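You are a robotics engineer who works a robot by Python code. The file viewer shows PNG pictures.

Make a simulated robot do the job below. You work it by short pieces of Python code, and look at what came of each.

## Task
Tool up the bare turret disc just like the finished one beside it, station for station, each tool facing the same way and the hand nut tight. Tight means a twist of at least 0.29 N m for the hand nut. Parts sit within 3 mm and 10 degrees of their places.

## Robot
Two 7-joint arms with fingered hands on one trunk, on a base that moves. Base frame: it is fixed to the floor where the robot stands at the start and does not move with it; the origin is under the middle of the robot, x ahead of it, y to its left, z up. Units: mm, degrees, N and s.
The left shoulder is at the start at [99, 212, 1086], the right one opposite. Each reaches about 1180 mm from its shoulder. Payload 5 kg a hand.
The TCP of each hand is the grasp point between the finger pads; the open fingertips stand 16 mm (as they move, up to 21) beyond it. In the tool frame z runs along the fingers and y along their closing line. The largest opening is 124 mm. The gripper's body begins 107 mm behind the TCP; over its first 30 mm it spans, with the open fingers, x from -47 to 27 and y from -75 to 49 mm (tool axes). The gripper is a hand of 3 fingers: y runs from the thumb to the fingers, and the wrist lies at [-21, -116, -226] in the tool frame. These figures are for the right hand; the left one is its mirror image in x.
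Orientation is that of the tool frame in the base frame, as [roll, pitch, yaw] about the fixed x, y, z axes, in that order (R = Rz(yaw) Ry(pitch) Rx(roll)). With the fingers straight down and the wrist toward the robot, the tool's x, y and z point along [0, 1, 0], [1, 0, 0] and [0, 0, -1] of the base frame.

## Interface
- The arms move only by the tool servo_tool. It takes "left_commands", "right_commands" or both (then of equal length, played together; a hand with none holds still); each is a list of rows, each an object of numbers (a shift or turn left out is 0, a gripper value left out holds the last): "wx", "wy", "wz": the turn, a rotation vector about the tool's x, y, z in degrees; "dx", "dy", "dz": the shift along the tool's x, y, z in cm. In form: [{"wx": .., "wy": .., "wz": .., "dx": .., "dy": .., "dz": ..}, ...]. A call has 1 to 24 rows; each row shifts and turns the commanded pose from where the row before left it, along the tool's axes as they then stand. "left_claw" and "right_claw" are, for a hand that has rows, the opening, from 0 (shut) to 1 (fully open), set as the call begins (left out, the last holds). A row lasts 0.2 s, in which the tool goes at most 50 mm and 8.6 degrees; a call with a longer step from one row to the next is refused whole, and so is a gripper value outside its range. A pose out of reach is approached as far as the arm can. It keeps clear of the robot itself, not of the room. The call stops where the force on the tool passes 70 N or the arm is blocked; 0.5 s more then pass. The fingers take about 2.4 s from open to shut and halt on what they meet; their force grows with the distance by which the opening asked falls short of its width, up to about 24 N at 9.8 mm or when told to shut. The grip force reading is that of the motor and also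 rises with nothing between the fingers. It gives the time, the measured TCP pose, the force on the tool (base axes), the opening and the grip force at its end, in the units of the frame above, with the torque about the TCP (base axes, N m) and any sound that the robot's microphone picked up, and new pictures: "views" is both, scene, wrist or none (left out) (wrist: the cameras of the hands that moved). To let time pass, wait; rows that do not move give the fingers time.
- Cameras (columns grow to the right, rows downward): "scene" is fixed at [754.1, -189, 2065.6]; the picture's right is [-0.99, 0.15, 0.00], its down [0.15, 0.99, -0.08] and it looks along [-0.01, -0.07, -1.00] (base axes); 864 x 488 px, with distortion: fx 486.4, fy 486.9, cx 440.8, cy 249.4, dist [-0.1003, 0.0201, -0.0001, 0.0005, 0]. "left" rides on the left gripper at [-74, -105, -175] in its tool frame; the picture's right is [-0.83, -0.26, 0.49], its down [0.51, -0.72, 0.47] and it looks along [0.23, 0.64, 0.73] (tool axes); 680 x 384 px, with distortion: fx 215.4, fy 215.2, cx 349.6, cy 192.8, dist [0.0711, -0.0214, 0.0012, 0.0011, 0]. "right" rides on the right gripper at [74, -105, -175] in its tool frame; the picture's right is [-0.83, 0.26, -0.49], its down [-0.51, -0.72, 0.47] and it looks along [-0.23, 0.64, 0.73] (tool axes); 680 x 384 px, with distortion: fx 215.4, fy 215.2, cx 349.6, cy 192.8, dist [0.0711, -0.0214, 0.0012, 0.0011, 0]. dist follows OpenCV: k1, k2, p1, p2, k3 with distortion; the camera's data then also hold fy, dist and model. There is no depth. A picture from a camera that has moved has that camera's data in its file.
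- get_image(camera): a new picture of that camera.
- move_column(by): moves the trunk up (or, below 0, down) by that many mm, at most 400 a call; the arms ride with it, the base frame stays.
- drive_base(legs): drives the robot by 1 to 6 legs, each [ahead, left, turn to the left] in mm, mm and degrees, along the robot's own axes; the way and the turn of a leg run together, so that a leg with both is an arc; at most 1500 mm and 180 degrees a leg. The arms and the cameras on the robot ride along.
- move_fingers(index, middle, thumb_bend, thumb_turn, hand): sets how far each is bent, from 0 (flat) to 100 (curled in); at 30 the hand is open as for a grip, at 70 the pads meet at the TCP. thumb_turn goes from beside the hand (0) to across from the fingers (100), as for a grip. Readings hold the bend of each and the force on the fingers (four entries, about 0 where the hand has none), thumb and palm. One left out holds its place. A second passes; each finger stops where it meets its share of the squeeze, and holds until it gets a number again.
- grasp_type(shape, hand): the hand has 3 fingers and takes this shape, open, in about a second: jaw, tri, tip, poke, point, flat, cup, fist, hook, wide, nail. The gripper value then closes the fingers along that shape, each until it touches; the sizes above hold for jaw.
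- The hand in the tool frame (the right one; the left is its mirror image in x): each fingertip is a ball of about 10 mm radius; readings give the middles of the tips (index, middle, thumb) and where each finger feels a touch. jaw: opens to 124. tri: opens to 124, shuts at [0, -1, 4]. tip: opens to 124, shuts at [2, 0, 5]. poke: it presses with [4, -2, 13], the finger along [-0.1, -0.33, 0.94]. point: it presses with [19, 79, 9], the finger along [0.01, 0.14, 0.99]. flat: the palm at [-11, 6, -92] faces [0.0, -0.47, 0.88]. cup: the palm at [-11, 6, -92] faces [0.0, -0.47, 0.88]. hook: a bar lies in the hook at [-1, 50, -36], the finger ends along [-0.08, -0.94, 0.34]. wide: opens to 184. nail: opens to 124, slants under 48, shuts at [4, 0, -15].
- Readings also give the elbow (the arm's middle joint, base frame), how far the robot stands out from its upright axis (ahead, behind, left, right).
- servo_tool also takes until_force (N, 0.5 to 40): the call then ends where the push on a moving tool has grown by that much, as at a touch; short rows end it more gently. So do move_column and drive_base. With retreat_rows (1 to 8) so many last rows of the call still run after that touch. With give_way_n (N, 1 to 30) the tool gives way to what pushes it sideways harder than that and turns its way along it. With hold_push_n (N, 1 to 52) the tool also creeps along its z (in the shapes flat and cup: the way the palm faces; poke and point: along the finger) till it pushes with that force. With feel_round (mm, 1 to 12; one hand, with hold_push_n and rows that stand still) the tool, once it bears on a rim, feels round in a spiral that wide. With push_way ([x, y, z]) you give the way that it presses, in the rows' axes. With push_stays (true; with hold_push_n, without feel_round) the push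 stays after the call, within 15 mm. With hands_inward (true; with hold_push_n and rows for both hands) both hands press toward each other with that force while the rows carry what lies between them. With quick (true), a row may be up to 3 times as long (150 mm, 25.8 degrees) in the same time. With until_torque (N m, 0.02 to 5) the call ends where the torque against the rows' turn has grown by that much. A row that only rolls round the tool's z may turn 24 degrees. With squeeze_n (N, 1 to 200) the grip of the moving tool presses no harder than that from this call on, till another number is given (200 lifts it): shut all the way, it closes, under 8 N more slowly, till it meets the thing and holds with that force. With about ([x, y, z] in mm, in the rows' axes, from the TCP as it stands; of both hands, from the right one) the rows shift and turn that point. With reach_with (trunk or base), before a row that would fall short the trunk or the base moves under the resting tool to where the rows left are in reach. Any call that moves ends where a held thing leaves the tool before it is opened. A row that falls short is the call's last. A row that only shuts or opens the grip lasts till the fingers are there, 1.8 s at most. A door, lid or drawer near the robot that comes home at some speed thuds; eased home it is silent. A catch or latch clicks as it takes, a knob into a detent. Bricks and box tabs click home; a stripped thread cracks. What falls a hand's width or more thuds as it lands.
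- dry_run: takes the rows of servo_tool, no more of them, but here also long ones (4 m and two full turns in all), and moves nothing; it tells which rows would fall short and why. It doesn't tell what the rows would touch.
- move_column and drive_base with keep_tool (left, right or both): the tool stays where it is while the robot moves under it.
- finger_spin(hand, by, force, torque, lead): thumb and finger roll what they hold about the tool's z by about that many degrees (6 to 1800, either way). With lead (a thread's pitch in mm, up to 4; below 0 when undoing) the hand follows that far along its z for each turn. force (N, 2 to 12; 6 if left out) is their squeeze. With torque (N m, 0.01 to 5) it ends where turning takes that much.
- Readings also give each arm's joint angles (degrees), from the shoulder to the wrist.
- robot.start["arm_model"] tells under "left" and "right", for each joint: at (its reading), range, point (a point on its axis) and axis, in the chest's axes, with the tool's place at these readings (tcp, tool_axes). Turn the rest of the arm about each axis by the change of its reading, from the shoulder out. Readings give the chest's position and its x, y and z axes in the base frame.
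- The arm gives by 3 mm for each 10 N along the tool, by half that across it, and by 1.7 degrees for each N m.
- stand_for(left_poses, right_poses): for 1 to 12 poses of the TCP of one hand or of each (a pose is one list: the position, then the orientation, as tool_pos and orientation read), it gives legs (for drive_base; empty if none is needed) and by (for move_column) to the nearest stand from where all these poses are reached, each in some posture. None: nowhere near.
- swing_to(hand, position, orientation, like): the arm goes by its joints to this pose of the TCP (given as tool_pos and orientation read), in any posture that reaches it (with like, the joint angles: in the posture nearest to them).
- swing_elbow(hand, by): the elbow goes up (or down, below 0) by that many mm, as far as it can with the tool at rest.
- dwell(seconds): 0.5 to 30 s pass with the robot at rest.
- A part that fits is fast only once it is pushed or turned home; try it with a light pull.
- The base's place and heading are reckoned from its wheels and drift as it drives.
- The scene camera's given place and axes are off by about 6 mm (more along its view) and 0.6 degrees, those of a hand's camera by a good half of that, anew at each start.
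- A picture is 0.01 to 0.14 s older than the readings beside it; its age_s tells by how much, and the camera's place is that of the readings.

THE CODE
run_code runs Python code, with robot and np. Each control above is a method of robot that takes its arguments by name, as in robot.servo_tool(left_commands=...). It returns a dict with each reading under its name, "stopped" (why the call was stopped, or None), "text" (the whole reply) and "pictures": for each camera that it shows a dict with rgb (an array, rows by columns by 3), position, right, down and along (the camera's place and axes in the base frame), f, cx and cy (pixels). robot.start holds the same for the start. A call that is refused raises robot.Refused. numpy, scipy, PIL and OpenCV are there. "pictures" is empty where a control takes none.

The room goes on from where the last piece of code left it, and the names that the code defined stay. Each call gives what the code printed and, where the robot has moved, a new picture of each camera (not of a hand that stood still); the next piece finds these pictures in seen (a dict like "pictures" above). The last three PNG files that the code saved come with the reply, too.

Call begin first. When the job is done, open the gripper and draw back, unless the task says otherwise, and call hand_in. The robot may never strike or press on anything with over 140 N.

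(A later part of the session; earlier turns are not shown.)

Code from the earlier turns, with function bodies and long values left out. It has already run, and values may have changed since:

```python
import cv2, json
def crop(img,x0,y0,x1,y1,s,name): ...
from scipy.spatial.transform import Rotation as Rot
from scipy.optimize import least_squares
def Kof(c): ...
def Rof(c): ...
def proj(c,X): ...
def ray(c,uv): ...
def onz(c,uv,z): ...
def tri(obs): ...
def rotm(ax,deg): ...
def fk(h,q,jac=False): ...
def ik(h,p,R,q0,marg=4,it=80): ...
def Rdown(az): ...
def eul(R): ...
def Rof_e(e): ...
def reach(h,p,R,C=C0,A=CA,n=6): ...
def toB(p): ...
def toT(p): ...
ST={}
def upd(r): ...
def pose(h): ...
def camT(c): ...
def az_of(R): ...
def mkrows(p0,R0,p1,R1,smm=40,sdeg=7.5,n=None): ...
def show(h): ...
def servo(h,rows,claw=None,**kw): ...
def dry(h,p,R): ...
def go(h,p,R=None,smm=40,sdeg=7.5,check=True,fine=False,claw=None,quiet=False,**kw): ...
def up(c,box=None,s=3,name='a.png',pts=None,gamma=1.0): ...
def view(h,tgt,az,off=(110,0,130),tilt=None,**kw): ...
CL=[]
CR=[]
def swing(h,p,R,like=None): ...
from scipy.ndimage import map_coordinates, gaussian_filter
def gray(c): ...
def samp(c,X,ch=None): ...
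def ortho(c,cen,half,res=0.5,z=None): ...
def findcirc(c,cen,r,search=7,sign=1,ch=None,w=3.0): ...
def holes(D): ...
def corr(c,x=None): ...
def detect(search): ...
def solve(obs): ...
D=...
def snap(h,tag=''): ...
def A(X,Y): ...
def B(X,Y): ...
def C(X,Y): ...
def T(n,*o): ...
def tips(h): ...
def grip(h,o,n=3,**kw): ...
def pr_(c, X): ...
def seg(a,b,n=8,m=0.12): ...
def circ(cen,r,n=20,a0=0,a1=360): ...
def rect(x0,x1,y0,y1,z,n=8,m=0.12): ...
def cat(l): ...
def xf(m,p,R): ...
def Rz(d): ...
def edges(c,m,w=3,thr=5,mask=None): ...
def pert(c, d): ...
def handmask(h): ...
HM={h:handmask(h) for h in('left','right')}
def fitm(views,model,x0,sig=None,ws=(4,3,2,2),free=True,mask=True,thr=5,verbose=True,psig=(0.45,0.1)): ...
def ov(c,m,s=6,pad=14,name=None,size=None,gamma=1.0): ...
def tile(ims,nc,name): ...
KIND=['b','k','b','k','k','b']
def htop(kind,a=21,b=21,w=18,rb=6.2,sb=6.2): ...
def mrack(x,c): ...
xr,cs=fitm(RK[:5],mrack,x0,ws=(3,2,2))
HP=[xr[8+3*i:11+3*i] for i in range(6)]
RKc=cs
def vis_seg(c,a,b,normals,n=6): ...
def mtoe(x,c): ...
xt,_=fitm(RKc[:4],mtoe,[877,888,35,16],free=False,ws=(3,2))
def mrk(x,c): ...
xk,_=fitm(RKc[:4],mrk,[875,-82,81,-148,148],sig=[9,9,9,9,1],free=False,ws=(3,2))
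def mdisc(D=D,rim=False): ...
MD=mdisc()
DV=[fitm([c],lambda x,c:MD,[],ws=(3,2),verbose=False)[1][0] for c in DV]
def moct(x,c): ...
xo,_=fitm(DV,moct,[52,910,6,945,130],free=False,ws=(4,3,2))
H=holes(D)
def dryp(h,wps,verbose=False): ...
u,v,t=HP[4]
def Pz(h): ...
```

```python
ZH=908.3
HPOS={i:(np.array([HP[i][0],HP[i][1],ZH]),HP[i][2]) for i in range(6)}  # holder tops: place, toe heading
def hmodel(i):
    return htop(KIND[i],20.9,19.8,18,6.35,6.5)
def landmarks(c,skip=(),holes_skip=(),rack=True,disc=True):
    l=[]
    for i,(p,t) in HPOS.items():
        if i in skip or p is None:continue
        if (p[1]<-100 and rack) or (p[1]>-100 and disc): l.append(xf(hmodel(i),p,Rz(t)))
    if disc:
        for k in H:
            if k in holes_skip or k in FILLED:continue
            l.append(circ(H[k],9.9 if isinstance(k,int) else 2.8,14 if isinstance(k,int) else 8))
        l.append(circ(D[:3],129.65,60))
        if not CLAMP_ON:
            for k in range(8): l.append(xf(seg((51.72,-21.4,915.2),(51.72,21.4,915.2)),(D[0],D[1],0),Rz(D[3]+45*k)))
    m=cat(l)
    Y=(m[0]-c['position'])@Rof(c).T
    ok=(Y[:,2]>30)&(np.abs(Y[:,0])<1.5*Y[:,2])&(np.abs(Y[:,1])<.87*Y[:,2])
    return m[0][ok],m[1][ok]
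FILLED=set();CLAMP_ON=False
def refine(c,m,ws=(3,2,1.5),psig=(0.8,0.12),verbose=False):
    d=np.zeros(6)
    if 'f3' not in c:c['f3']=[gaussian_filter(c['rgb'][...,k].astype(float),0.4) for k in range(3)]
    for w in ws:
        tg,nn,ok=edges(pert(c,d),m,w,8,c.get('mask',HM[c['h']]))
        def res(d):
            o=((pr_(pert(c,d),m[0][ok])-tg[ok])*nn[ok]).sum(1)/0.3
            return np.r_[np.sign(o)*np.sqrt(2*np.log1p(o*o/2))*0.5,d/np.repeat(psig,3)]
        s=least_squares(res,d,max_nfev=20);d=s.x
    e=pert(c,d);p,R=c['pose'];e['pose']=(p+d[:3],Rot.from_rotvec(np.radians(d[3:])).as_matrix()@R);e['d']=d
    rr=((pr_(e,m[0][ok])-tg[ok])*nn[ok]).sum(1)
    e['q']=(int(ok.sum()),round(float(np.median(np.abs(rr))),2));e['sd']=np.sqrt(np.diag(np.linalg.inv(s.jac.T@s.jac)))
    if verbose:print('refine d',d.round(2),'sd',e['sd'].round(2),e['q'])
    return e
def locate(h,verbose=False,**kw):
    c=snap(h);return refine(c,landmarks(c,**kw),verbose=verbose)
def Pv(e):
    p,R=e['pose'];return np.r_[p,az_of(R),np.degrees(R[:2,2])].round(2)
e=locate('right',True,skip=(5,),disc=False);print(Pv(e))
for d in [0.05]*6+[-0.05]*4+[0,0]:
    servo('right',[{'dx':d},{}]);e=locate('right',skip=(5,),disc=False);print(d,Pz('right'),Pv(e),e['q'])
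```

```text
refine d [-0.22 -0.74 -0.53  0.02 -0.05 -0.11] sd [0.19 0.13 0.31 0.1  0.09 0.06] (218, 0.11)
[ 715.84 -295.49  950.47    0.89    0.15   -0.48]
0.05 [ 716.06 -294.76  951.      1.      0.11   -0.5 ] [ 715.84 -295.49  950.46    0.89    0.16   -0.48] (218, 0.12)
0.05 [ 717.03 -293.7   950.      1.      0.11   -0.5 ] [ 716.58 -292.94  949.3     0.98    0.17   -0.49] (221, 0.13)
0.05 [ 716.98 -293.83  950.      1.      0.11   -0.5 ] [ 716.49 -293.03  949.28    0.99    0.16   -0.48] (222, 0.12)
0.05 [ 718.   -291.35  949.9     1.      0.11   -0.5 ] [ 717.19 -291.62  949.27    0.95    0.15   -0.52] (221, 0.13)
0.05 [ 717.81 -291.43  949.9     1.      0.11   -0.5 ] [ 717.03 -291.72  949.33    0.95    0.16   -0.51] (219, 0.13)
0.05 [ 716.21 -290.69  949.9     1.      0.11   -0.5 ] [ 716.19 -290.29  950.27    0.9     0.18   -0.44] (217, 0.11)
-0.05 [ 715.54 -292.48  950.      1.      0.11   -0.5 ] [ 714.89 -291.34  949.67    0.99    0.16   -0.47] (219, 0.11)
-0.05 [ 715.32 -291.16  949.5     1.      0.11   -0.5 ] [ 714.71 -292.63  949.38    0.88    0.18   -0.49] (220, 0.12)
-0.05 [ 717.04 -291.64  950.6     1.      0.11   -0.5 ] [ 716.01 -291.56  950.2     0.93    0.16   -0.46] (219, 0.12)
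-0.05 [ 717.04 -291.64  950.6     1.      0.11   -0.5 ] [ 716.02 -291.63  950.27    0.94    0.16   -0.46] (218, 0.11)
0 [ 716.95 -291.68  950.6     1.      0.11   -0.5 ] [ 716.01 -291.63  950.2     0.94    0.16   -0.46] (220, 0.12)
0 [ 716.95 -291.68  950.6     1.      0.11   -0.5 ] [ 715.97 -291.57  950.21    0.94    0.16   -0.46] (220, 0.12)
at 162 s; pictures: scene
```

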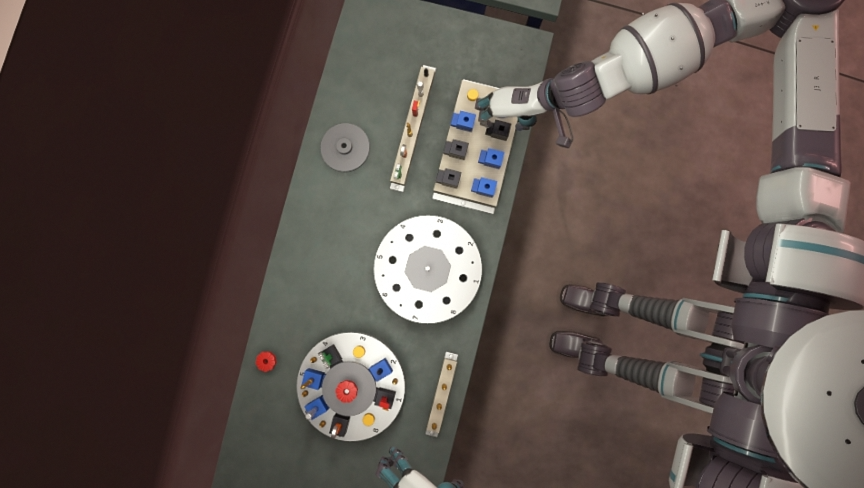

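```python
p,t=HPOS[4]
go('right',[p[0]-0.3,p[1],925],Rdown(t),smm=15)
r=go('right',[p[0]-0.3,p[1],906],Rdown(t),smm=5,until_force=4)
e=locate('right',True,skip=(4,5),disc=False);print(Pv(e))
r=grip('right',0.0,n=6,squeeze_n=20)
print(r['text'])
c=snap('right');up(c,(290,170,420,310),7,'a.png');
```

```text
right p=[ 714.3 -293.2  924.2] az=1.0 z=[-0.  0. -1.] F=[ 0.4 -0.5 -0.1] M=[-0.01  0.01  0.  ] open=54.8 gf=0.0 elbow=[ 251. -562. 1276.] q=[117, 89, -113, 126, 48, -48, 54] t=162.9 stop=None
right p=[ 716.3 -292.2  905.5] az=1.0 z=[-0.  0. -1.] F=[-0.7 -0.9 -0.1] M=[-0.01  0.02  0.  ] open=54.8 gf=0.1 elbow=[ 259. -562. 1274.] q=[115, 88, -114, 125, 46, -47, 56] t=164.1 stop=None
refine d [-1.07  0.21  0.01  0.01 -0.09 -0.07] sd [0.2  0.09 0.32 0.09 0.09 0.06] (192, 0.15)
[ 715.22 -291.96  905.51    0.93   -0.02    0.11]
time_s: 166.5
left_tool_pos: [832.1, 174.0, 1103.9]
left_orientation: [-179.5, -0.4, 57.9]
left_wrist_force: [0.2, 0.8, -0.8]
left_mean force: [-0.04, 0.0, -0.12]
left_moment: [0.03, 0.0, 0.01]
left_opening: 124.0
left_gripper_force: 0.0
left_shape: jaw
left_bend: [30.0, 30.0, 30.0, 97.0]
left_finger forces: [0.0, 0.0, 0.0, 0.1, 0.0, 0.0]
left_fingertips: [[-9.1, 70.8, 4.3], [15.9, 72.3, 5.5], [-0.8, -72.1, 2.6]]
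left_joint angles: [144.2, 83.4, -116.6, 131.2, 72.0, -62.7, 41.7]
left_elbow: [550.4, 646.5, 1315.8]
right_tool_pos: [549.2, -545.1, 905.4]
right_orientation: [-180.0, -0.1, 68.4]
right_wrist_force: [1.2, -0.8, 1.0]
right_mean force: [0.83, -0.59, -0.07]
right_moment: [-0.02, -0.04, 0.01]
right_opening: 34.9
right_gripper_force: 20.0
right_shape: tri
right_bend: [59.0, 59.0, 58.0, 100.0]
right_finger forces: [10.1, 9.8, 0.0, 0.0, 18.5, 0.1]
right_fingertips: [[12.4, 26.0, 5.2], [-13.0, 25.5, 4.8], [0.5, -29.1, 2.7]]
right_touch: [[13.1, 19.9, 5.4], [-13.1, 18.9, 5.5], [-0.3, -21.6, 3.2]]
right_joint angles: [114.8, 87.5, -113.6, 124.8, 45.7, -46.7, 56.3]
right_elbow: [23.5, -618.2, 1274.2]
right joints allow a turn about the tool's z of: [120.0, -210.0]
trunk travel left (down, up): [-476.0, 87.0]
robot x, y, heading: [168.2, 66.9, -21.4]
stands out: [676.0, 260.0, 767.0, 770.0]
chest position: [208.8, 49.9, 1294.7]
chest axes: [[0.8581, -0.3369, -0.3874], [0.3655, 0.9308, 0.0], [0.3606, -0.1416, 0.9219]]
at 167 s; pictures: scene, right, a.png
```

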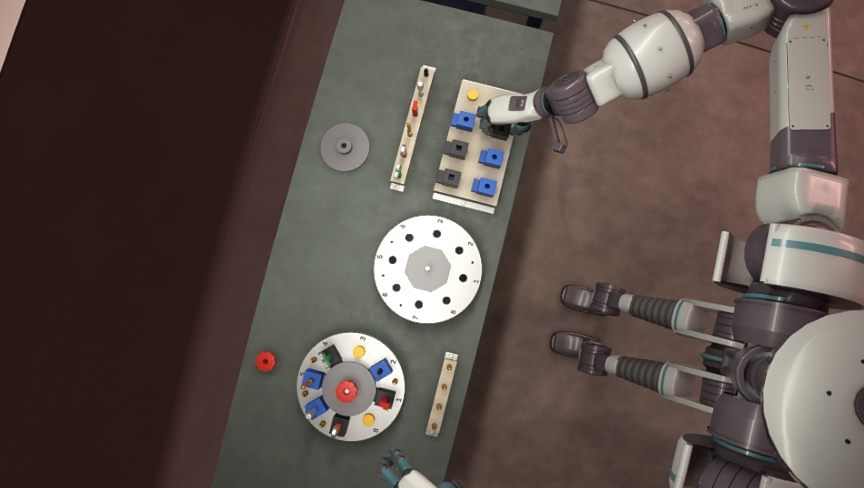

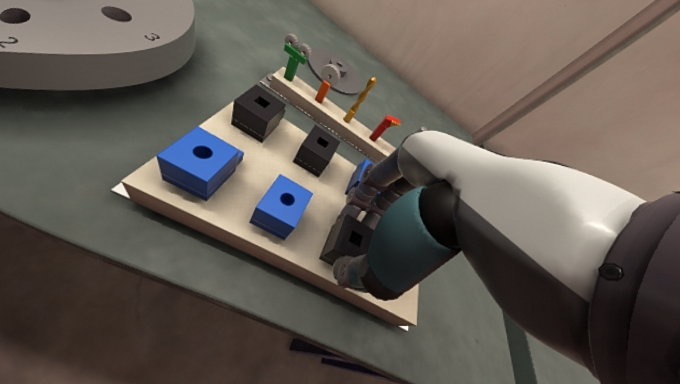

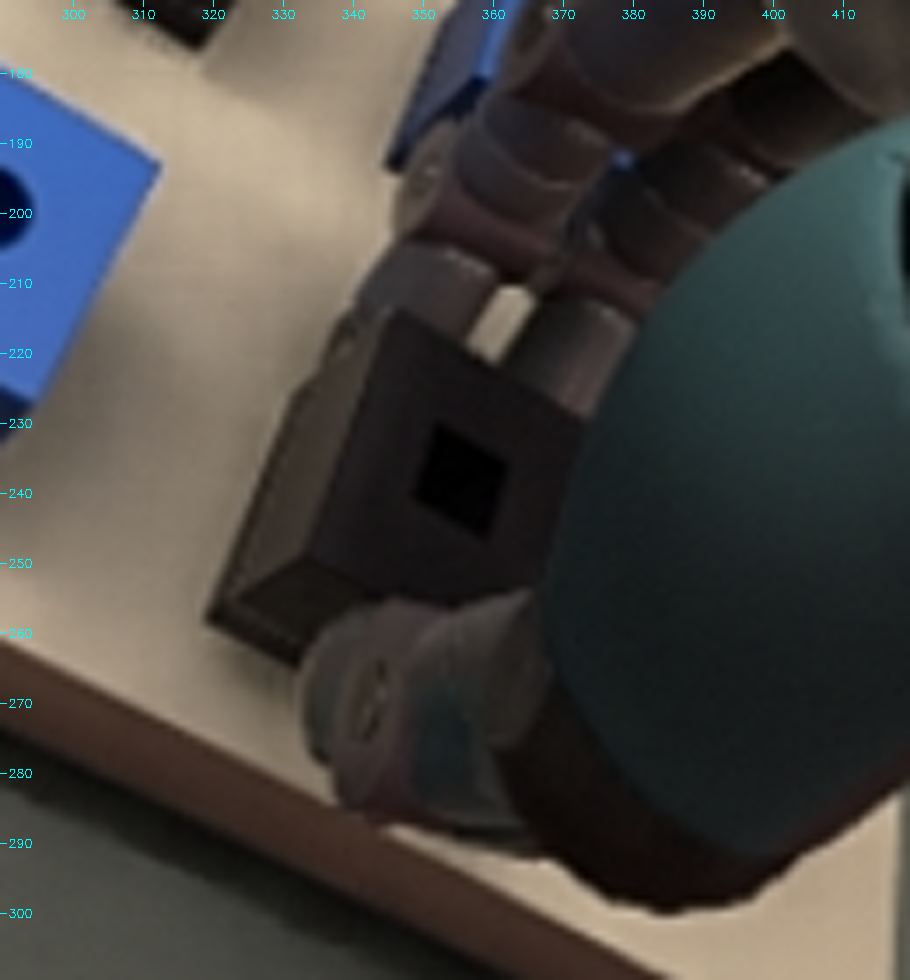

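```python
eg=locate('right',True,skip=(4,5),disc=False);print(Pv(eg))
G0=(eg['pose'][1].T@(HPOS[4][0]-eg['pose'][0]),eg['pose'][1].T@Rz(HPOS[4][1]));print(G0)
def hs(h): print('  fingers',ST[h+'_finger forces'],ST[h+'_fingertips'],ST.get(h+'_touch'),'|',[l for l in ST['text'].split('\n') if l.startswith(('sound','stopped','heard','felt'))])
for k in range(3):
    r=servo('right',[{'dz':-0.3}]*5,until_force=12);show('right');hs('right')
HPOS[4]=(None,0)
p,R=pose('right');go('right',[p[0],p[1],1000],smm=15)
c=snap('right');up(c,(290,170,420,310),7,'a.png');
```

```text
refine d [-1.02  0.22 -0.05  0.01 -0.08 -0.07] sd [0.2  0.09 0.32 0.09 0.09 0.06] (192, 0.15)
[ 715.49 -291.97  905.35    0.93    0.08    0.11]
(array([ 0.19,  0.41, -2.95]), array([[-0.,  1.,  0.],
       [ 1.,  0.,  0.],
       [ 0.,  0., -1.]]))
right p=[ 716.6 -291.6  917.1] az=1.0 z=[-0.  0. -1.] F=[ 0.2 -0.2 -4.3] M=[0.01 0.   0.  ] open=34.5 gf=20.2 elbow=[ 253. -560. 1275.] q=[115, 88, -112, 125, 48, -48, 55] t=168.0 stop=None
  fingers [9.4, 9.3, 0.1, 0.1, 18.5, 0.0] [[12.4, 26.0, 5.2], [-13.0, 25.5, 4.8], [0.5, -29.1, 2.7]] [[12.7, 19.2, 4.9], [-12.4, 18.8, 5.5], [-0.1, -22.0, 2.9]] | []
right p=[ 716.  -292.1  936. ] az=1.0 z=[-0.  0. -1.] F=[-0.4  1.3 -5.1] M=[0.01 0.01 0.  ] open=34.4 gf=20.0 elbow=[ 250. -562. 1279.] q=[116, 89, -111, 126, 50, -50, 53] t=169.4 stop=None
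  fingers [9.3, 9.2, 0.0, 0.0, 18.6, 0.0] [[12.4, 26.0, 5.2], [-13.0, 25.5, 4.8], [0.5, -29.1, 2.7]] [[12.5, 19.0, 4.7], [-13.3, 18.8, 4.3], [-0.1, -22.3, 4.5]] | []
right p=[ 717.4 -292.8  950.7] az=1.0 z=[-0.  0. -1.] F=[-0.3  0.2 -4. ] M=[-0.03  0.03  0.  ] open=34.4 gf=20.3 elbow=[ 246. -564. 1278.] q=[117, 89, -109, 127, 52, -51, 52] t=170.8 stop=None
  fingers [9.4, 9.1, 0.0, 0.0, 18.6, 0.1] [[12.4, 26.0, 5.2], [-13.0, 25.5, 4.8], [0.5, -29.1, 2.7]] [[12.9, 19.0, 5.3], [-13.3, 19.3, 5.0], [-0.5, -22.3, 4.0]] | []
right p=[ 716.9 -290.4 1000.6] az=1.0 z=[-0.  0. -1.] F=[ 0.2  0.3 -5. ] M=[0.   0.   0.01] open=33.7 gf=20.5 elbow=[ 239. -563. 1283.] q=[119, 90, -104, 128, 58, -56, 48] t=171.9 stop=None
at 172 s; pictures: scene, right, a.png
```

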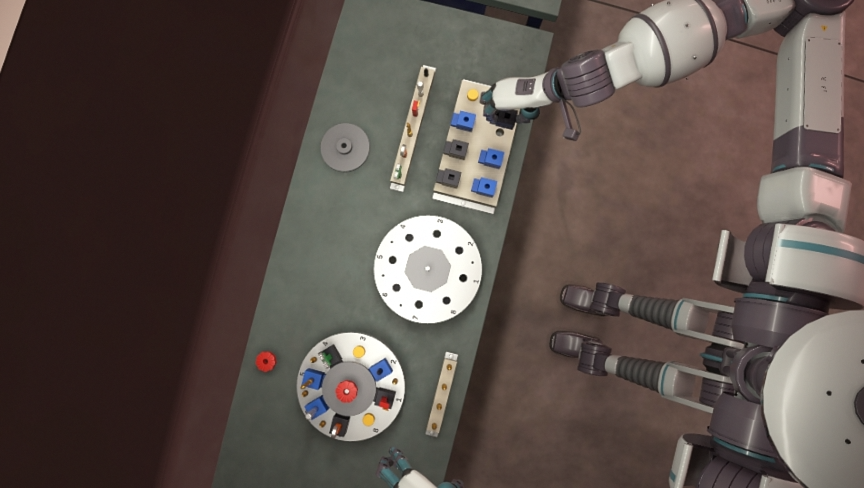

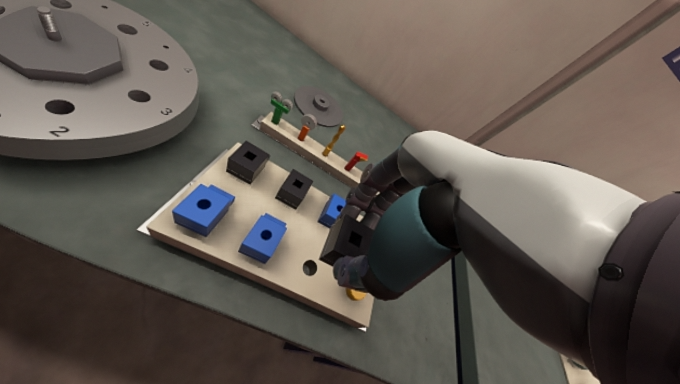

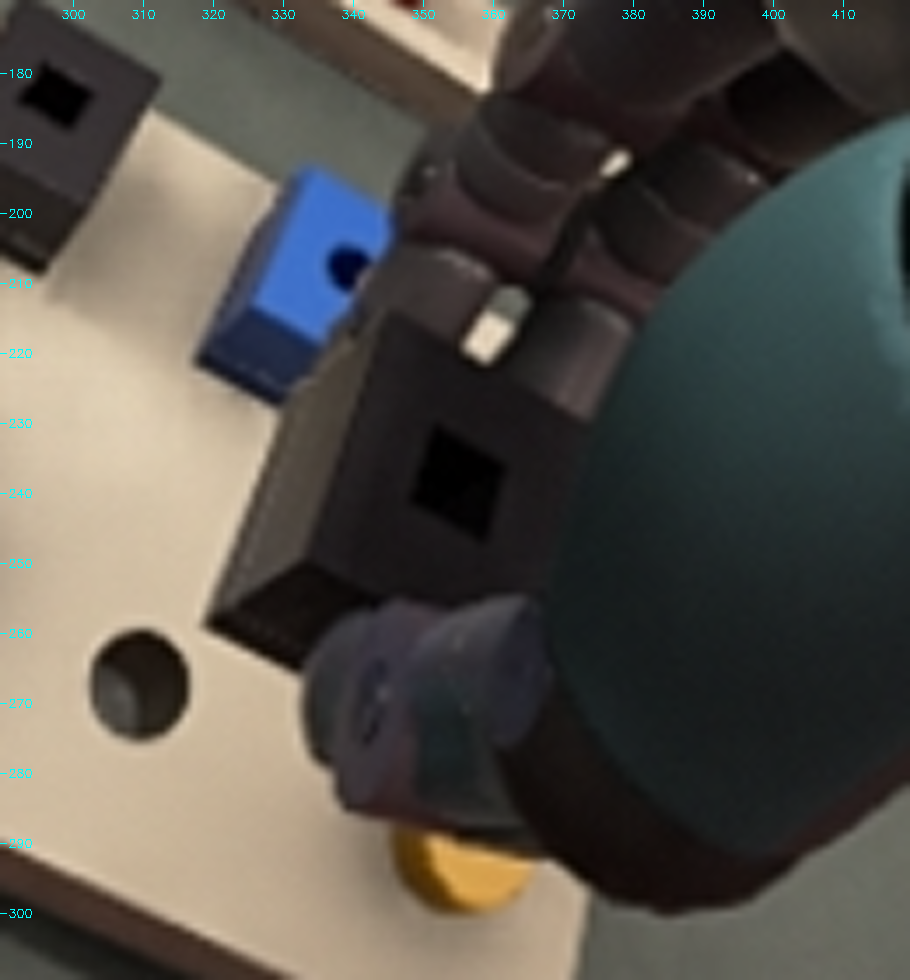

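```python
def Rt(az,tx=0,ty=0):return Rdown(az)@Rot.from_rotvec(np.radians([tx,ty,0])).as_matrix()
go('right',[716,-100,1030],0.6,smm=25)
go('right',[715.2,88,1030],0.6,smm=25)
go('left',[720,400,1070],Rt(-65,-25))
go('left',[735,270,1020],Rt(-65,-25))
c=snap('left');p,R=pose('right');ov(c,[p+R@[0,0,30]],8,size=120,name='a.png',gamma=.7);
```

```text
right p=[ 714.2 -102.3 1029.2] az=0.9 z=[-0. -0. -1.] F=[ 0.5 -0.4 -4.4] M=[-0.01  0.01  0.02] open=33.6 gf=20.0 elbow=[ 403. -516. 1310.] q=[123, 70, -106, 137, 52, -71, 75] t=174.1 stop=None
right p=[ 717.5   90.  1032.2] az=0.5 z=[-0.    0.01 -1.  ] F=[-0.8  0.  -4.8] M=[-0.02  0.03  0.01] open=33.7 gf=20.2 elbow=[ 578. -369. 1330.] q=[121, 42, -103, 133, 52, -83, 97] t=176.7 stop=None
left p=[ 719.3  400.3 1068.3] az=-65.4 z=[ 0.18 -0.39 -0.91] F=[0.1 0.1 0.4] M=[ 0.03 -0.02 -0.03] open=124.0 gf=0.0 elbow=[ 277.  812. 1300.] q=[127, 82, -114, 118, 141, -34, -64] t=179.0 stop=None
left p=[ 735.1  265.8 1021.1] az=-65.1 z=[ 0.18 -0.38 -0.91] F=[-0.2  0.2  0.2] M=[ 0.02 -0.    0.02] open=124.0 gf=0.1 elbow=[ 394.  768. 1328.] q=[129, 66, -124, 122, 133, -14, -52] t=181.0 stop=None
at 181 s; pictures: scene, right, left, a.png
```

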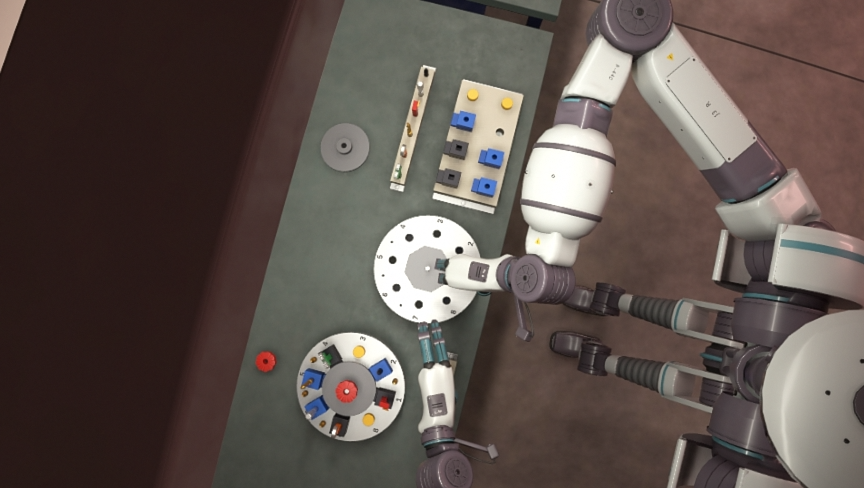

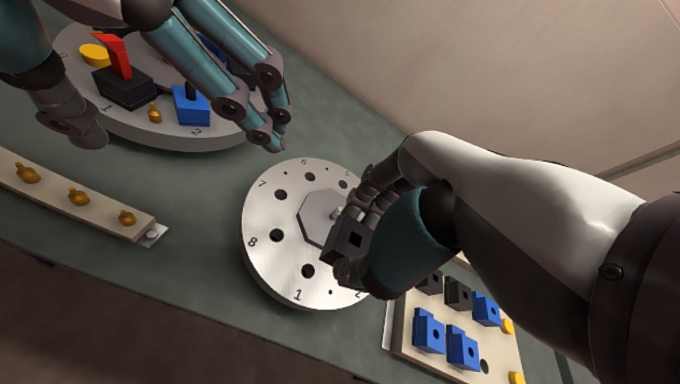

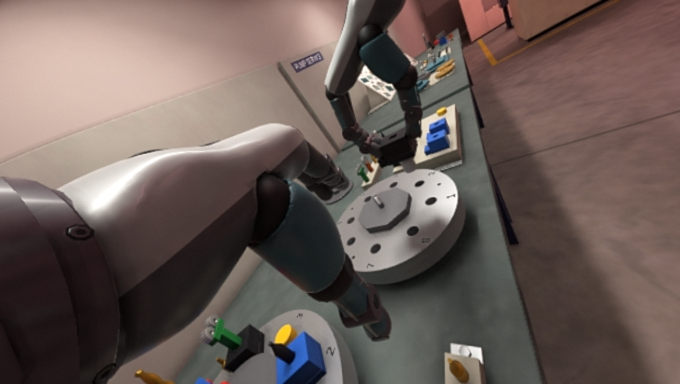

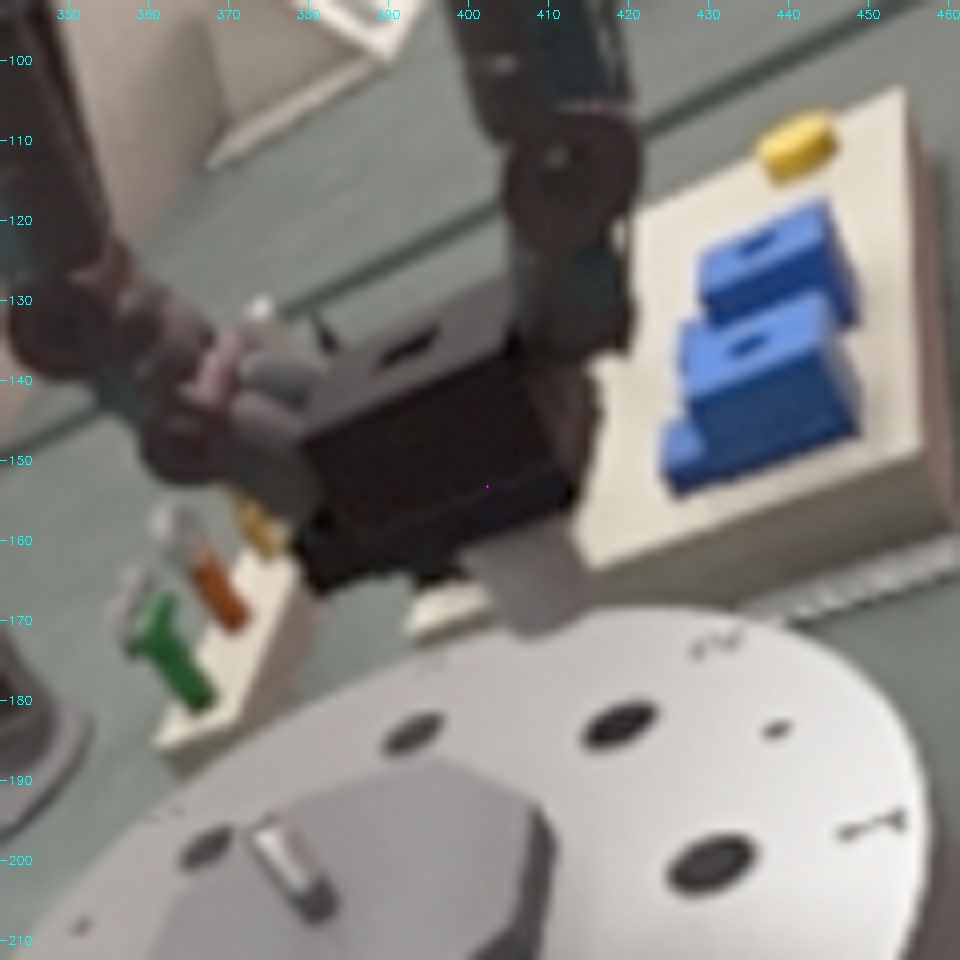

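```python
def boxedges(x0,x1,y0,y1,z0,z1,cl,n=6,skip=()):
    lo=np.array([x0,y0,z0],float);hi=np.array([x1,y1,z1],float);l=[]
    def v(ax,s):return (cl[ax]>hi[ax]+3) if s else (cl[ax]<lo[ax]-3)
    for ax in range(3):
        a,b=[k for k in range(3) if k!=ax]
        for sa in(0,1):
            for sb in(0,1):
                if (v(a,sa) or v(b,sb)) and (ax,sa,sb) not in skip:
                    p=np.zeros(3);p[a]=(hi if sa else lo)[a];p[b]=(hi if sb else lo)[b];q=p.copy();p[ax]=lo[ax];q[ax]=hi[ax]
                    l.append(seg(p,q,n))
    return cat(l)
def cyl(r,z0,z1,cl,n=5,top=False,bot=True):
    a=np.degrees(np.arctan2(cl[1],cl[0]));l=[]
    for s in(-90,90):
        d=Rz(a+s)@[r,0,0];l.append(seg(d+[0,0,z0],d+[0,0,z1],n))
    if bot:l.append(circ((0,0,z0),r,7,a-60,a+80))
    if top:l.append(circ((0,0,z1),r,14))
    return cat(l)
def hfull(kind,cl,shank=None):
    l=[boxedges(-20.9,19.8,-18,18,-34,0,cl,8),circ((0,0,0),6.35,16) if kind=='b' else rect(-6.5,6.5,-6.5,6.5,0,4,.2)]
    if shank:l.append(cyl(shank[0],-34-shank[1],-40,cl))
    return cat(l)
def held(c_or_h,G):
    p,R=c_or_h['pose'] if isinstance(c_or_h,dict) else pose(c_or_h)
    return p+R@G[0],R@G[1]
po,Ro=held('right',G0)
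cl=Ro.T@(c['position']-po)
def m1(x,c):return xf(cyl(x[0],-34-x[1],-40,cl),po+[x[2],0,0],Ro)
xs,_=fitm([c],m1,[9.5,20,0],free=False,mask=False,ws=(3,2))
i1=ov(c,cat([xf(hfull('k',cl),po,Ro),m1(xs,c)]),10,size=70,gamma=.7)
b=snap('right');po2,Ro2=held(b,G0)
i2=ov(b,xf(hfull('k',Ro2.T@(b['position']-po2)),po2,Ro2),10,size=70,gamma=.5)
tile([i1,i2],2,'a.png')
```

```text
fit [10.76 19.14 -0.06] sd [0.46 1.49 0.5 ] n 10 med|r| 0.43
at 181 s; pictures: a.png
```

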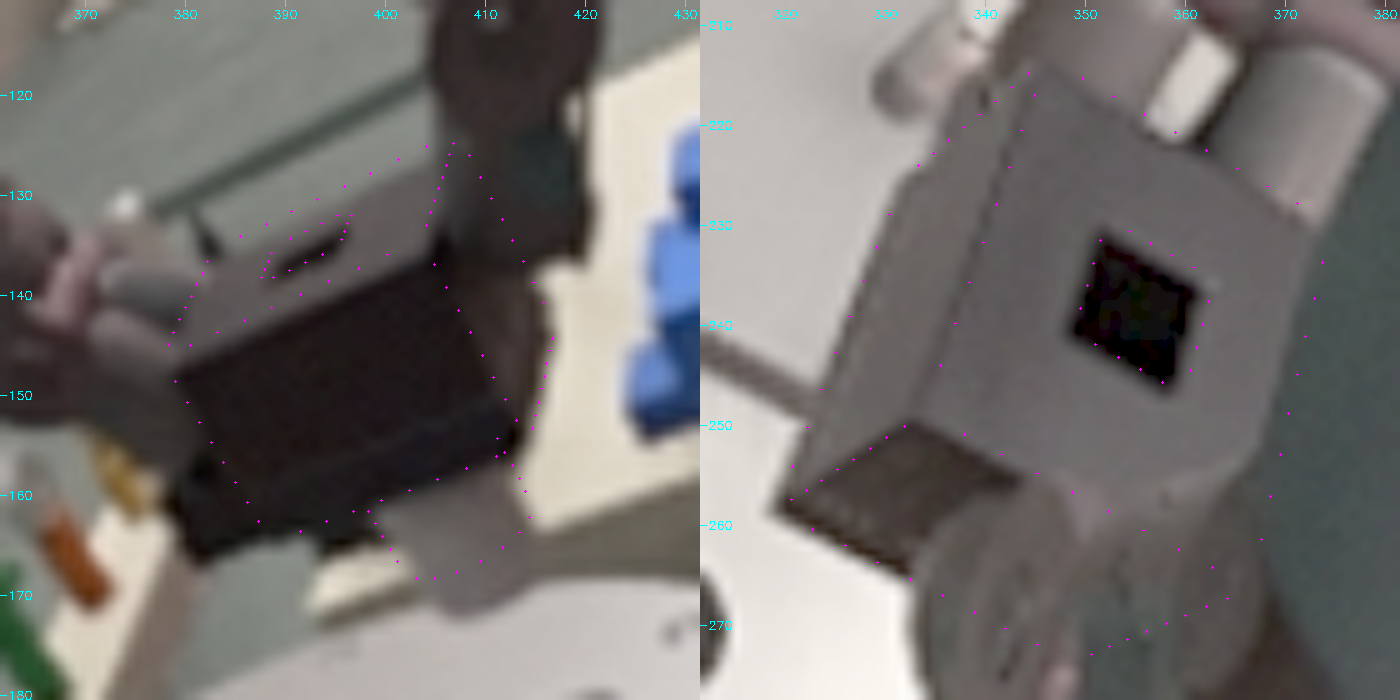

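```python
def polymask(poly,h='right'):
    m=np.zeros((384,680),np.uint8);poly=np.array(poly)
    if h=='left':poly=np.c_[699-poly[:,0],poly[:,1]]
    cv2.fillPoly(m,[poly.astype(np.int32)],1);return m>0
THUMB=polymask([(329,300),(330,262),(340,252),(362,250),(369,225),(385,200),(680,150),(680,384)])
def inhand(c,G,model,sig=(1.5,1.5,0.8,0.6,0.6,2),mask=THUMB,ws=(3,2,1.5),thr=4,verbose=True):
    # refine the held part's pose in the tool frame from the hand's own picture
    c=dict(c);c['mask']=mask;p,R=c['pose']
    def GG(x):return G[0]+x[:3],Rot.from_rotvec(np.radians(x[3:])).as_matrix()@G[1]
    po,Ro=held(c,G);m0=model(Ro.T@(c['position']-po))
    x,_=fitm([c],lambda x,cc:xf(m0,*held(c,GG(x))),np.zeros(6),sig=sig,free=False,mask='own',ws=ws,thr=thr,verbose=verbose)
    return GG(x),xf(m0,*held(c,GG(x)))
def heldmask(c,G,pts):
    po,Ro=held(c,G);uv=pr_(c,np.array(pts)@Ro.T+po);m=np.zeros((384,680),np.uint8)
    cv2.fillConvexPoly(m,cv2.convexHull(uv.astype(np.int32)),1)
    return (cv2.dilate(m,np.ones((7,7),np.uint8))>0)|HM[c['h']]
HBOX=[(x,y,z) for x in(-21,35) for y in(-18,18) for z in(0,-34)]
def loch(h,G,pts,**kw):
    c=snap(h);c['mask']=heldmask(c,G,pts);return refine(c,landmarks(c,**kw))
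def head(R):return np.degrees(np.arctan2(R[1,0],R[0,0]))
def nudge(h,dp=(0,0,0),dr=(0,0,0),about=None,n=None,extra=0,**kw):
    # shift (table frame, mm) and turn (rotvec deg, table frame) from the commanded pose
    p,R=pose(h);dR=Rot.from_rotvec(np.radians(dr)).as_matrix();p1=p+np.array(dp,float)
    if about is not None:p1=p1+(dR-np.eye(3))@(p-about)
    return servo(h,mkrows(p,R,p1,dR@R,20,5,n)+[{}]*extra,**kw)
def align(h,G,pts,tip,target,Rtar,tol=0.6,atol=0.7,tries=5,**kw):
    for k in range(tries):
        e=loch(h,G,pts,**kw);po,Ro=held(e,G);pt=po+Ro@np.array(tip,float)
        err=np.array(target)-pt;dr=np.degrees(Rot.from_matrix(Rtar@Ro.T).as_rotvec())
        print('  align',k,'err',err.round(2),'rot',dr.round(2),e['q'])
        if (np.linalg.norm(err[:2])<tol and abs(err[2])<2 and np.abs(dr).max()<atol) or k==tries-1:return e,err
        g=1 if np.linalg.norm(err)>2.5 else 0.7
        nudge(h,err*g,dr*(1 if np.abs(dr).max()>1.5 else .7),about=pt,extra=1)
G,m=inhand(b,G0,lambda cl:hfull('k',cl));print(G[0])
ov(b,m,10,size=70,gamma=.5,name='a.png')
def toe(st):return D[3]+45*(st-1)
def goheld(h,G,po,Ro,**kw):
    R=Ro@G[1].T;return go(h,np.array(po)-R@G[0],R,**kw)
goheld('right',G,H[1]+[0,0,34+24+7],Rz(toe(1)),smm=15)
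e,err=align('right',G,HBOX,(0,0,-58),H[1]+[0,0,6],Rz(toe(1)))
c=snap('left');ov(c,[H[1]+[0,0,20]],10,size=70,gamma=.7,name='b.png');
```

```text
fit [ 0.97 -0.94  0.16 -0.1  -0.41  0.7 ] sd [0.28 0.42 0.66 0.48 0.4  0.47] n 57 med|r| 0.22
[ 1.15 -0.53 -2.79]
right p=[714.2  86.1 961.7] az=0.9 z=[ 0.    0.01 -1.  ] F=[-0.1 -0.4 -5.3] M=[-0.03 -0.    0.02] open=33.3 gf=19.8 elbow=[ 583. -369. 1290.] q=[115, 42, -107, 132, 43, -81, 99] t=183.1 stop=None
  align 0 err [1.62 1.47 1.28] rot [0.08 0.14 0.65] (206, 0.14)
  align 1 err [-1.78  0.37 -0.36] rot [-0.13  0.17  0.1 ] (203, 0.14)
  align 2 err [-1.07 -0.47  0.79] rot [-0.13  0.13  0.03] (205, 0.14)
  align 3 err [-1.22 -0.49  0.78] rot [-0.13  0.12  0.03] (205, 0.14)
  align 4 err [ 0.86 -0.45  1.79] rot [-0.13  0.13  0.  ] (205, 0.13)
at 185 s; pictures: scene, right, a.png, b.png
```

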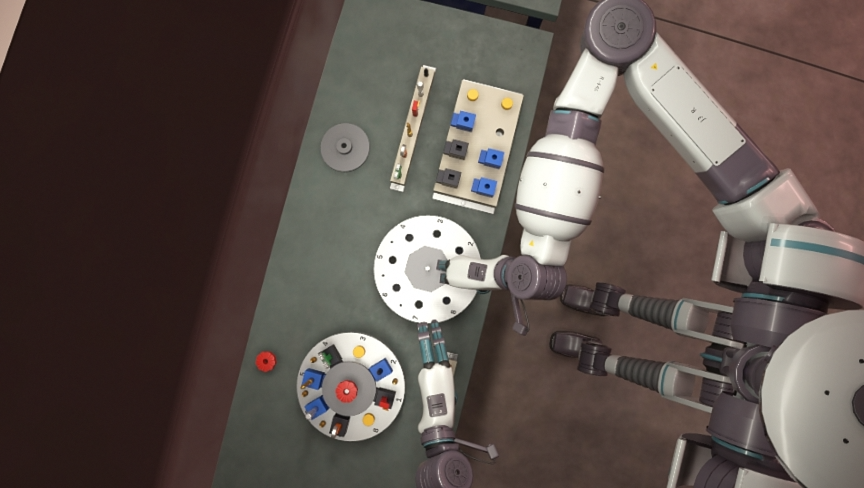

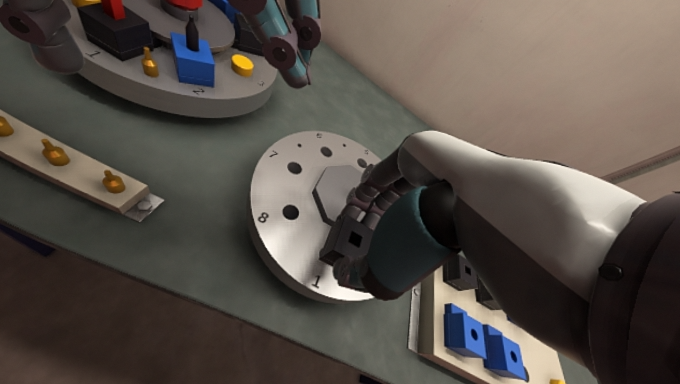

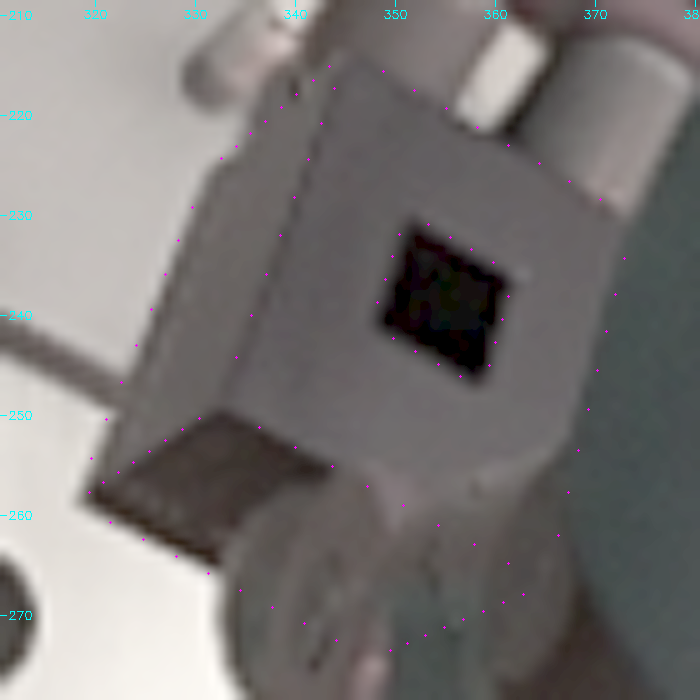

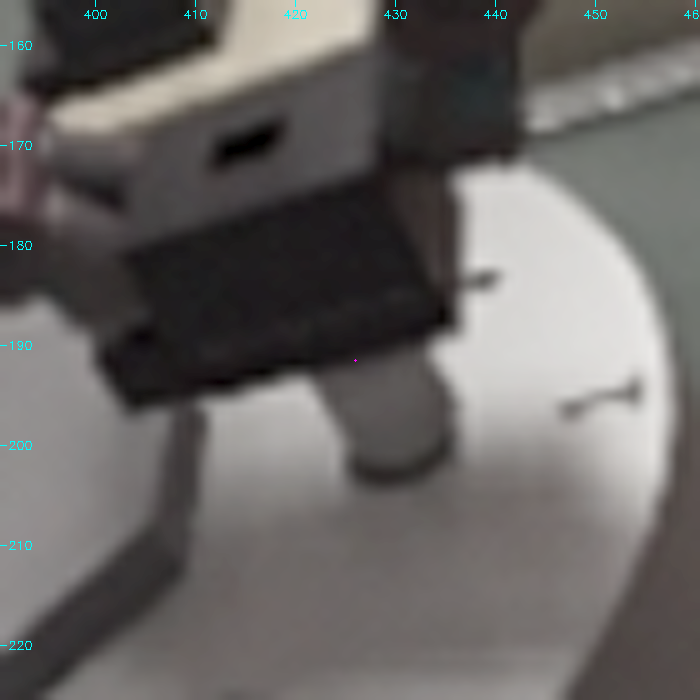

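```python
r=servo('right',[{'dz':0.15}]*12,until_force=6);show('right');print(r['text'][:300])
e=loch('right',G,HBOX);po,Ro=held(e,G);print(po-H[1],head(Ro))
c=snap('left');ov(c,[H[1]+[0,0,20]],10,size=70,gamma=.7,name='b.png');
```

```text
right p=[715.2  88.5 959. ] az=1.8 z=[-0.  0. -1.] F=[ 0.9  0.2 -2.1] M=[-0.01 -0.04  0.01] open=33.7 gf=20.5 elbow=[ 581. -370. 1293.] q=[115, 42, -107, 132, 43, -80, 98] t=186.9 stop=stopped in row 6 (right hand): the force on the tool changed by as much as was asked; the commanded pose now lies on the row's line, as far along as the tool got
time_s: 186.9
left_tool_pos: [781.2, -37.1, 1020.7]
left_orientation: [155.2, 0.0, 2.3]
left_wrist_force: [-0.6, 0.3, -0.5]
left_moment: [0.04, 0.02, 0.05]
left_opening: 124.0
left_gripper_force: 0.1
left_shape: jaw
left_bend: [30.0, 30.0, 30.0, 97.0]
left_finger forces: [0.0, 0.1, 0.1, 0.0, 0.0, 0.
[-0.23  0.84 59.51] 0.9651250079131967
at 187 s; pictures: scene, right, b.png
```

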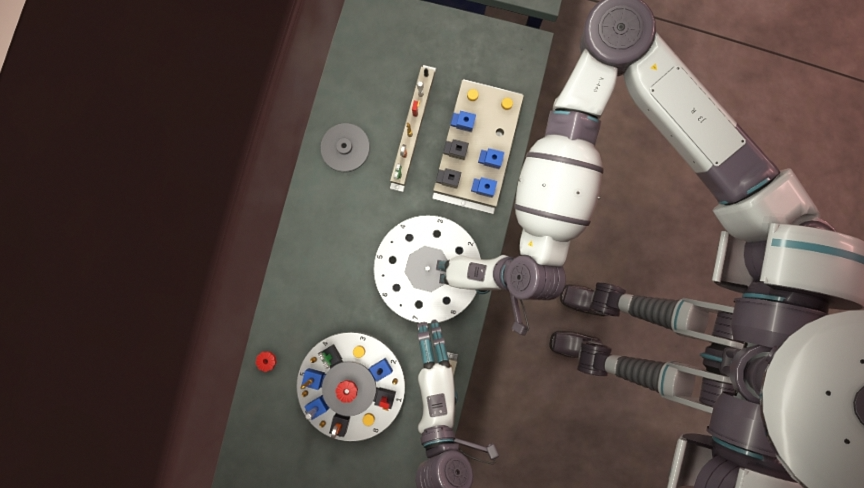

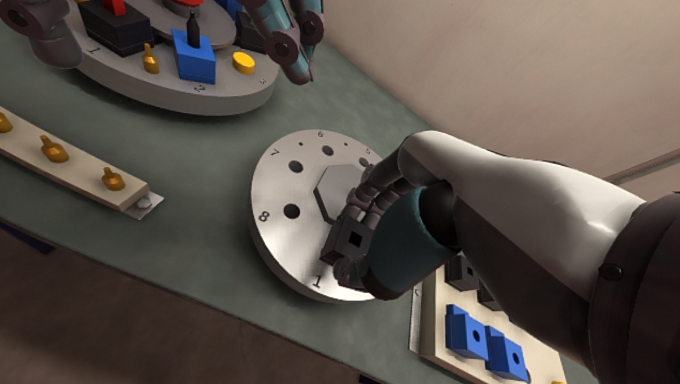

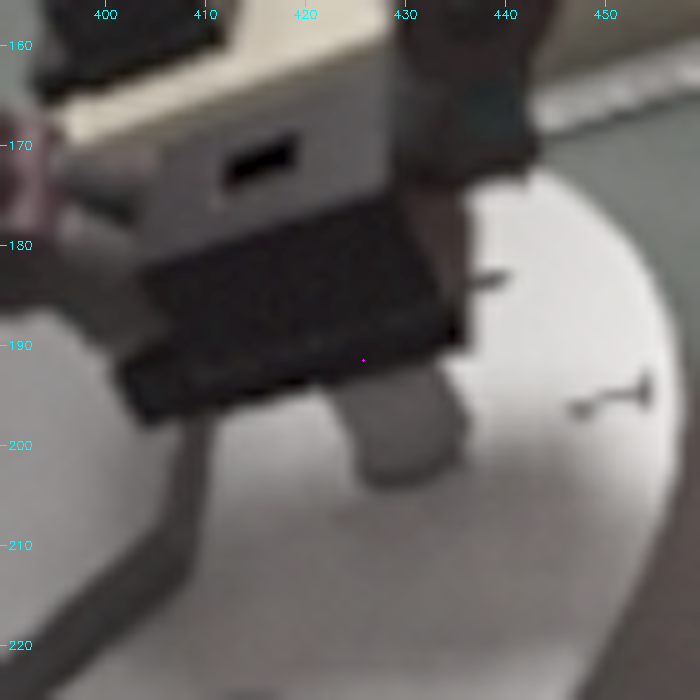

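```python
r=servo('right',[{}]*3,hold_push_n=8,feel_round=3);show('right');print(r['text'])
e=loch('right',G,HBOX);po,Ro=held(e,G);print(po-H[1],head(Ro))
c=snap('left');ov(c,[H[1]+[0,0,20]],10,size=70,gamma=.7,name='b.png');
```

```text
right p=[715.6  88.  931.2] az=1.4 z=[ 0.03  0.01 -1.  ] F=[-0.4  0.3 -2.9] M=[0.01 0.04 0.01] open=33.7 gf=20.0 elbow=[ 581. -371. 1256.] q=[110, 42, -107, 131, 37, -80, 99] t=198.0 stop=stopped in row 3 (right hand): it sank and bears again, or is held from two sides; the commanded pose is now the measured one
time_s: 198.0
left_tool_pos: [781.1, -37.1, 1020.9]
left_orientation: [155.2, 0.0, 2.3]
left_wrist_force: [0.1, -0.8, 0.1]
left_mean force: [0.02, 0.08, -0.02]
left_moment: [-0.01, 0.01, 0.0]
left_opening: 124.0
left_gripper_force: 0.1
left_shape: jaw
left_bend: [30.0, 30.0, 30.0, 97.0]
left_finger forces: [0.1, 0.0, 0.1, 0.0, 0.0, 0.0]
left_fingertips: [[-9.1, 70.8, 4.3], [15.9, 72.3, 5.5], [-0.8, -72.1, 2.6]]
left_joint angles: [128.6, 66.4, -123.5, 122.1, 132.9, -13.8, -52.5]
left_elbow: [659.5, 558.4, 1327.1]
right_tool_pos: [694.5, -193.8, 931.2]
right_orientation: [178.5, -0.8, 68.8]
right_wrist_force: [-0.3, 0.4, -2.9]
right_mean force: [0.11, -0.17, -1.02]
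right_moment: [0.02, 0.03, 0.01]
right_opening: 33.7
right_gripper_force: 20.0
right_shape: tri
right_bend: [59.0, 59.0, 57.0, 100.0]
right_finger forces: [9.2, 9.9, 0.0, 0.0, 19.7, 0.0]
right_fingertips: [[13.2, 25.5, 4.9], [-12.9, 25.3, 4.8], [0.0, -30.0, 3.0]]
right_touch: [[14.0, 19.1, 3.8], [-12.8, 18.4, 5.0], [-0.6, -22.1, 2.0]]
right_joint angles: [110.4, 41.7, -106.9, 131.4, 37.1, -80.4, 99.4]
right_elbow: [393.8, -565.8, 1255.9]
right joints allow a turn about the tool's z of: [80.0, -70.0]
the right tool went since the first touch: [2.1, 0.9, -27.7]
trunk travel left (down, up): [-476.0, 88.0]
robot x, y, heading: [168.3, 66.9, -21.4]
stands out: [664.0, 260.0, 729.0, 589.0]
chest position: [207.5, 49.8, 1293.9]
chest axes: [[0.8577, -0.3367, -0.3885], [0.3655, 0.9308, 0.0], [0.3616, -0.142, 0.9215]]
stopped in row 3 (right hand): it sank and bears again, or is held from two sides; the commanded pose is now the measured one
[-1.05  0.94 32.22] 0.4452177851624187
at 198 s; pictures: scene, right, b.png
```

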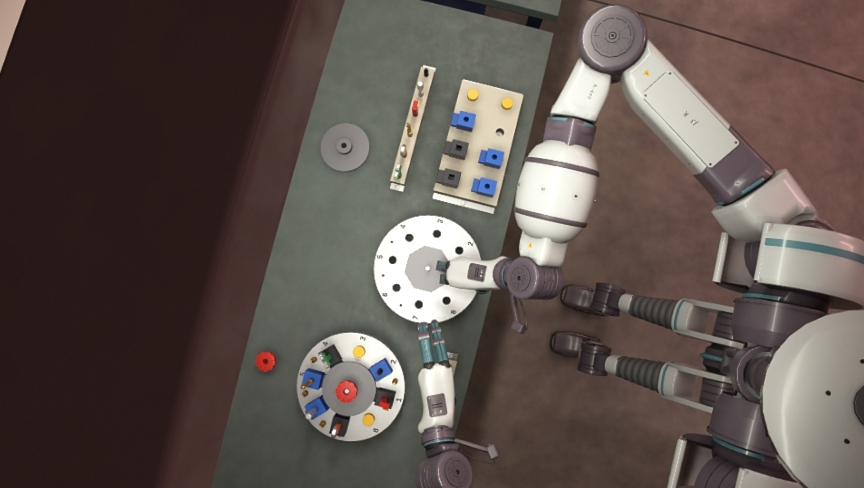

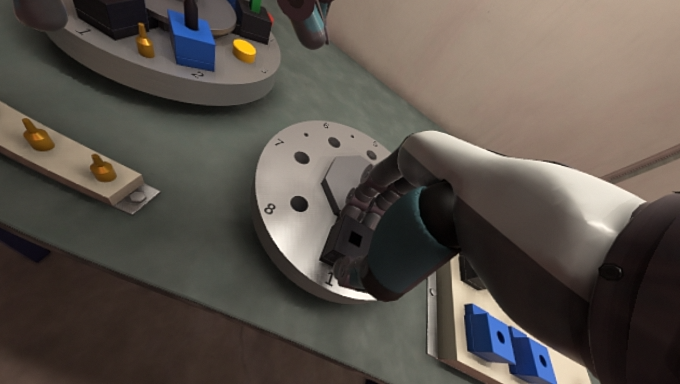

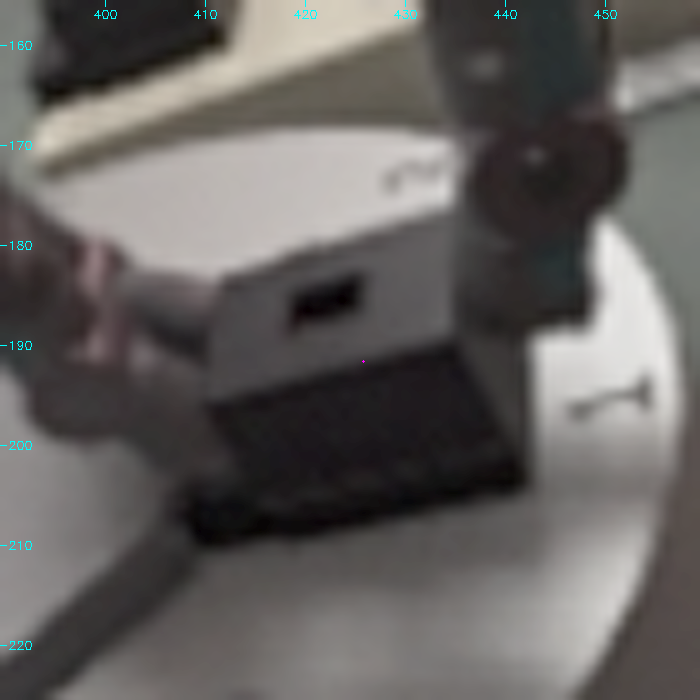

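```python
grip('right',0.42,n=4);show('right')
nudge('right',(0,0,40),n=5);
go('right',[716,40,1010],0.6)
FILLED.add(1)
def checkholder(st,kind,h='right'):
    c=snap(h);HPOS['s%d'%st]=(None,0);e=refine(c,landmarks(c))
    p0=H[st]+[0,0,34]
    f=lambda x,c:xf(hfull(kind,Rz(toe(st)).T@(e['position']-p0)),p0+x[:3],Rz(toe(st)+x[3]))
    x,_=fitm([e],f,[0,0,0,0],sig=[3,3,3,5],free=False)
    return e,f(x,0)
KIND={i:k for i,k in enumerate(KIND)}
KIND['s1']='k'
e,m=checkholder(1,'k');ov(e,m,8,name='a.png',gamma=.7);
```

```text
right p=[717.5  89.  932.3] az=1.4 z=[ 0.03  0.01 -1.  ] F=[ 0.1 -0.6 -0.2] M=[-0.03  0.01  0.05] open=51.3 gf=0.1 elbow=[ 582. -370. 1260.] q=[110, 42, -107, 131, 37, -80, 99] t=199.9 stop=None
right p=[ 718.7   40.8 1008.1] az=0.4 z=[ 0. -0. -1.] F=[0.  0.4 0.3] M=[ 0.01 -0.01 -0.01] open=51.3 gf=0.0 elbow=[ 543. -413. 1303.] q=[118, 49, -103, 135, 48, -81, 92] t=202.9 stop=None
fit [ 0.44  0.62 -1.39 -0.34] sd [0.5  0.18 1.29 0.47] n 88 med|r| 0.19
at 203 s; pictures: scene, right, a.png
```

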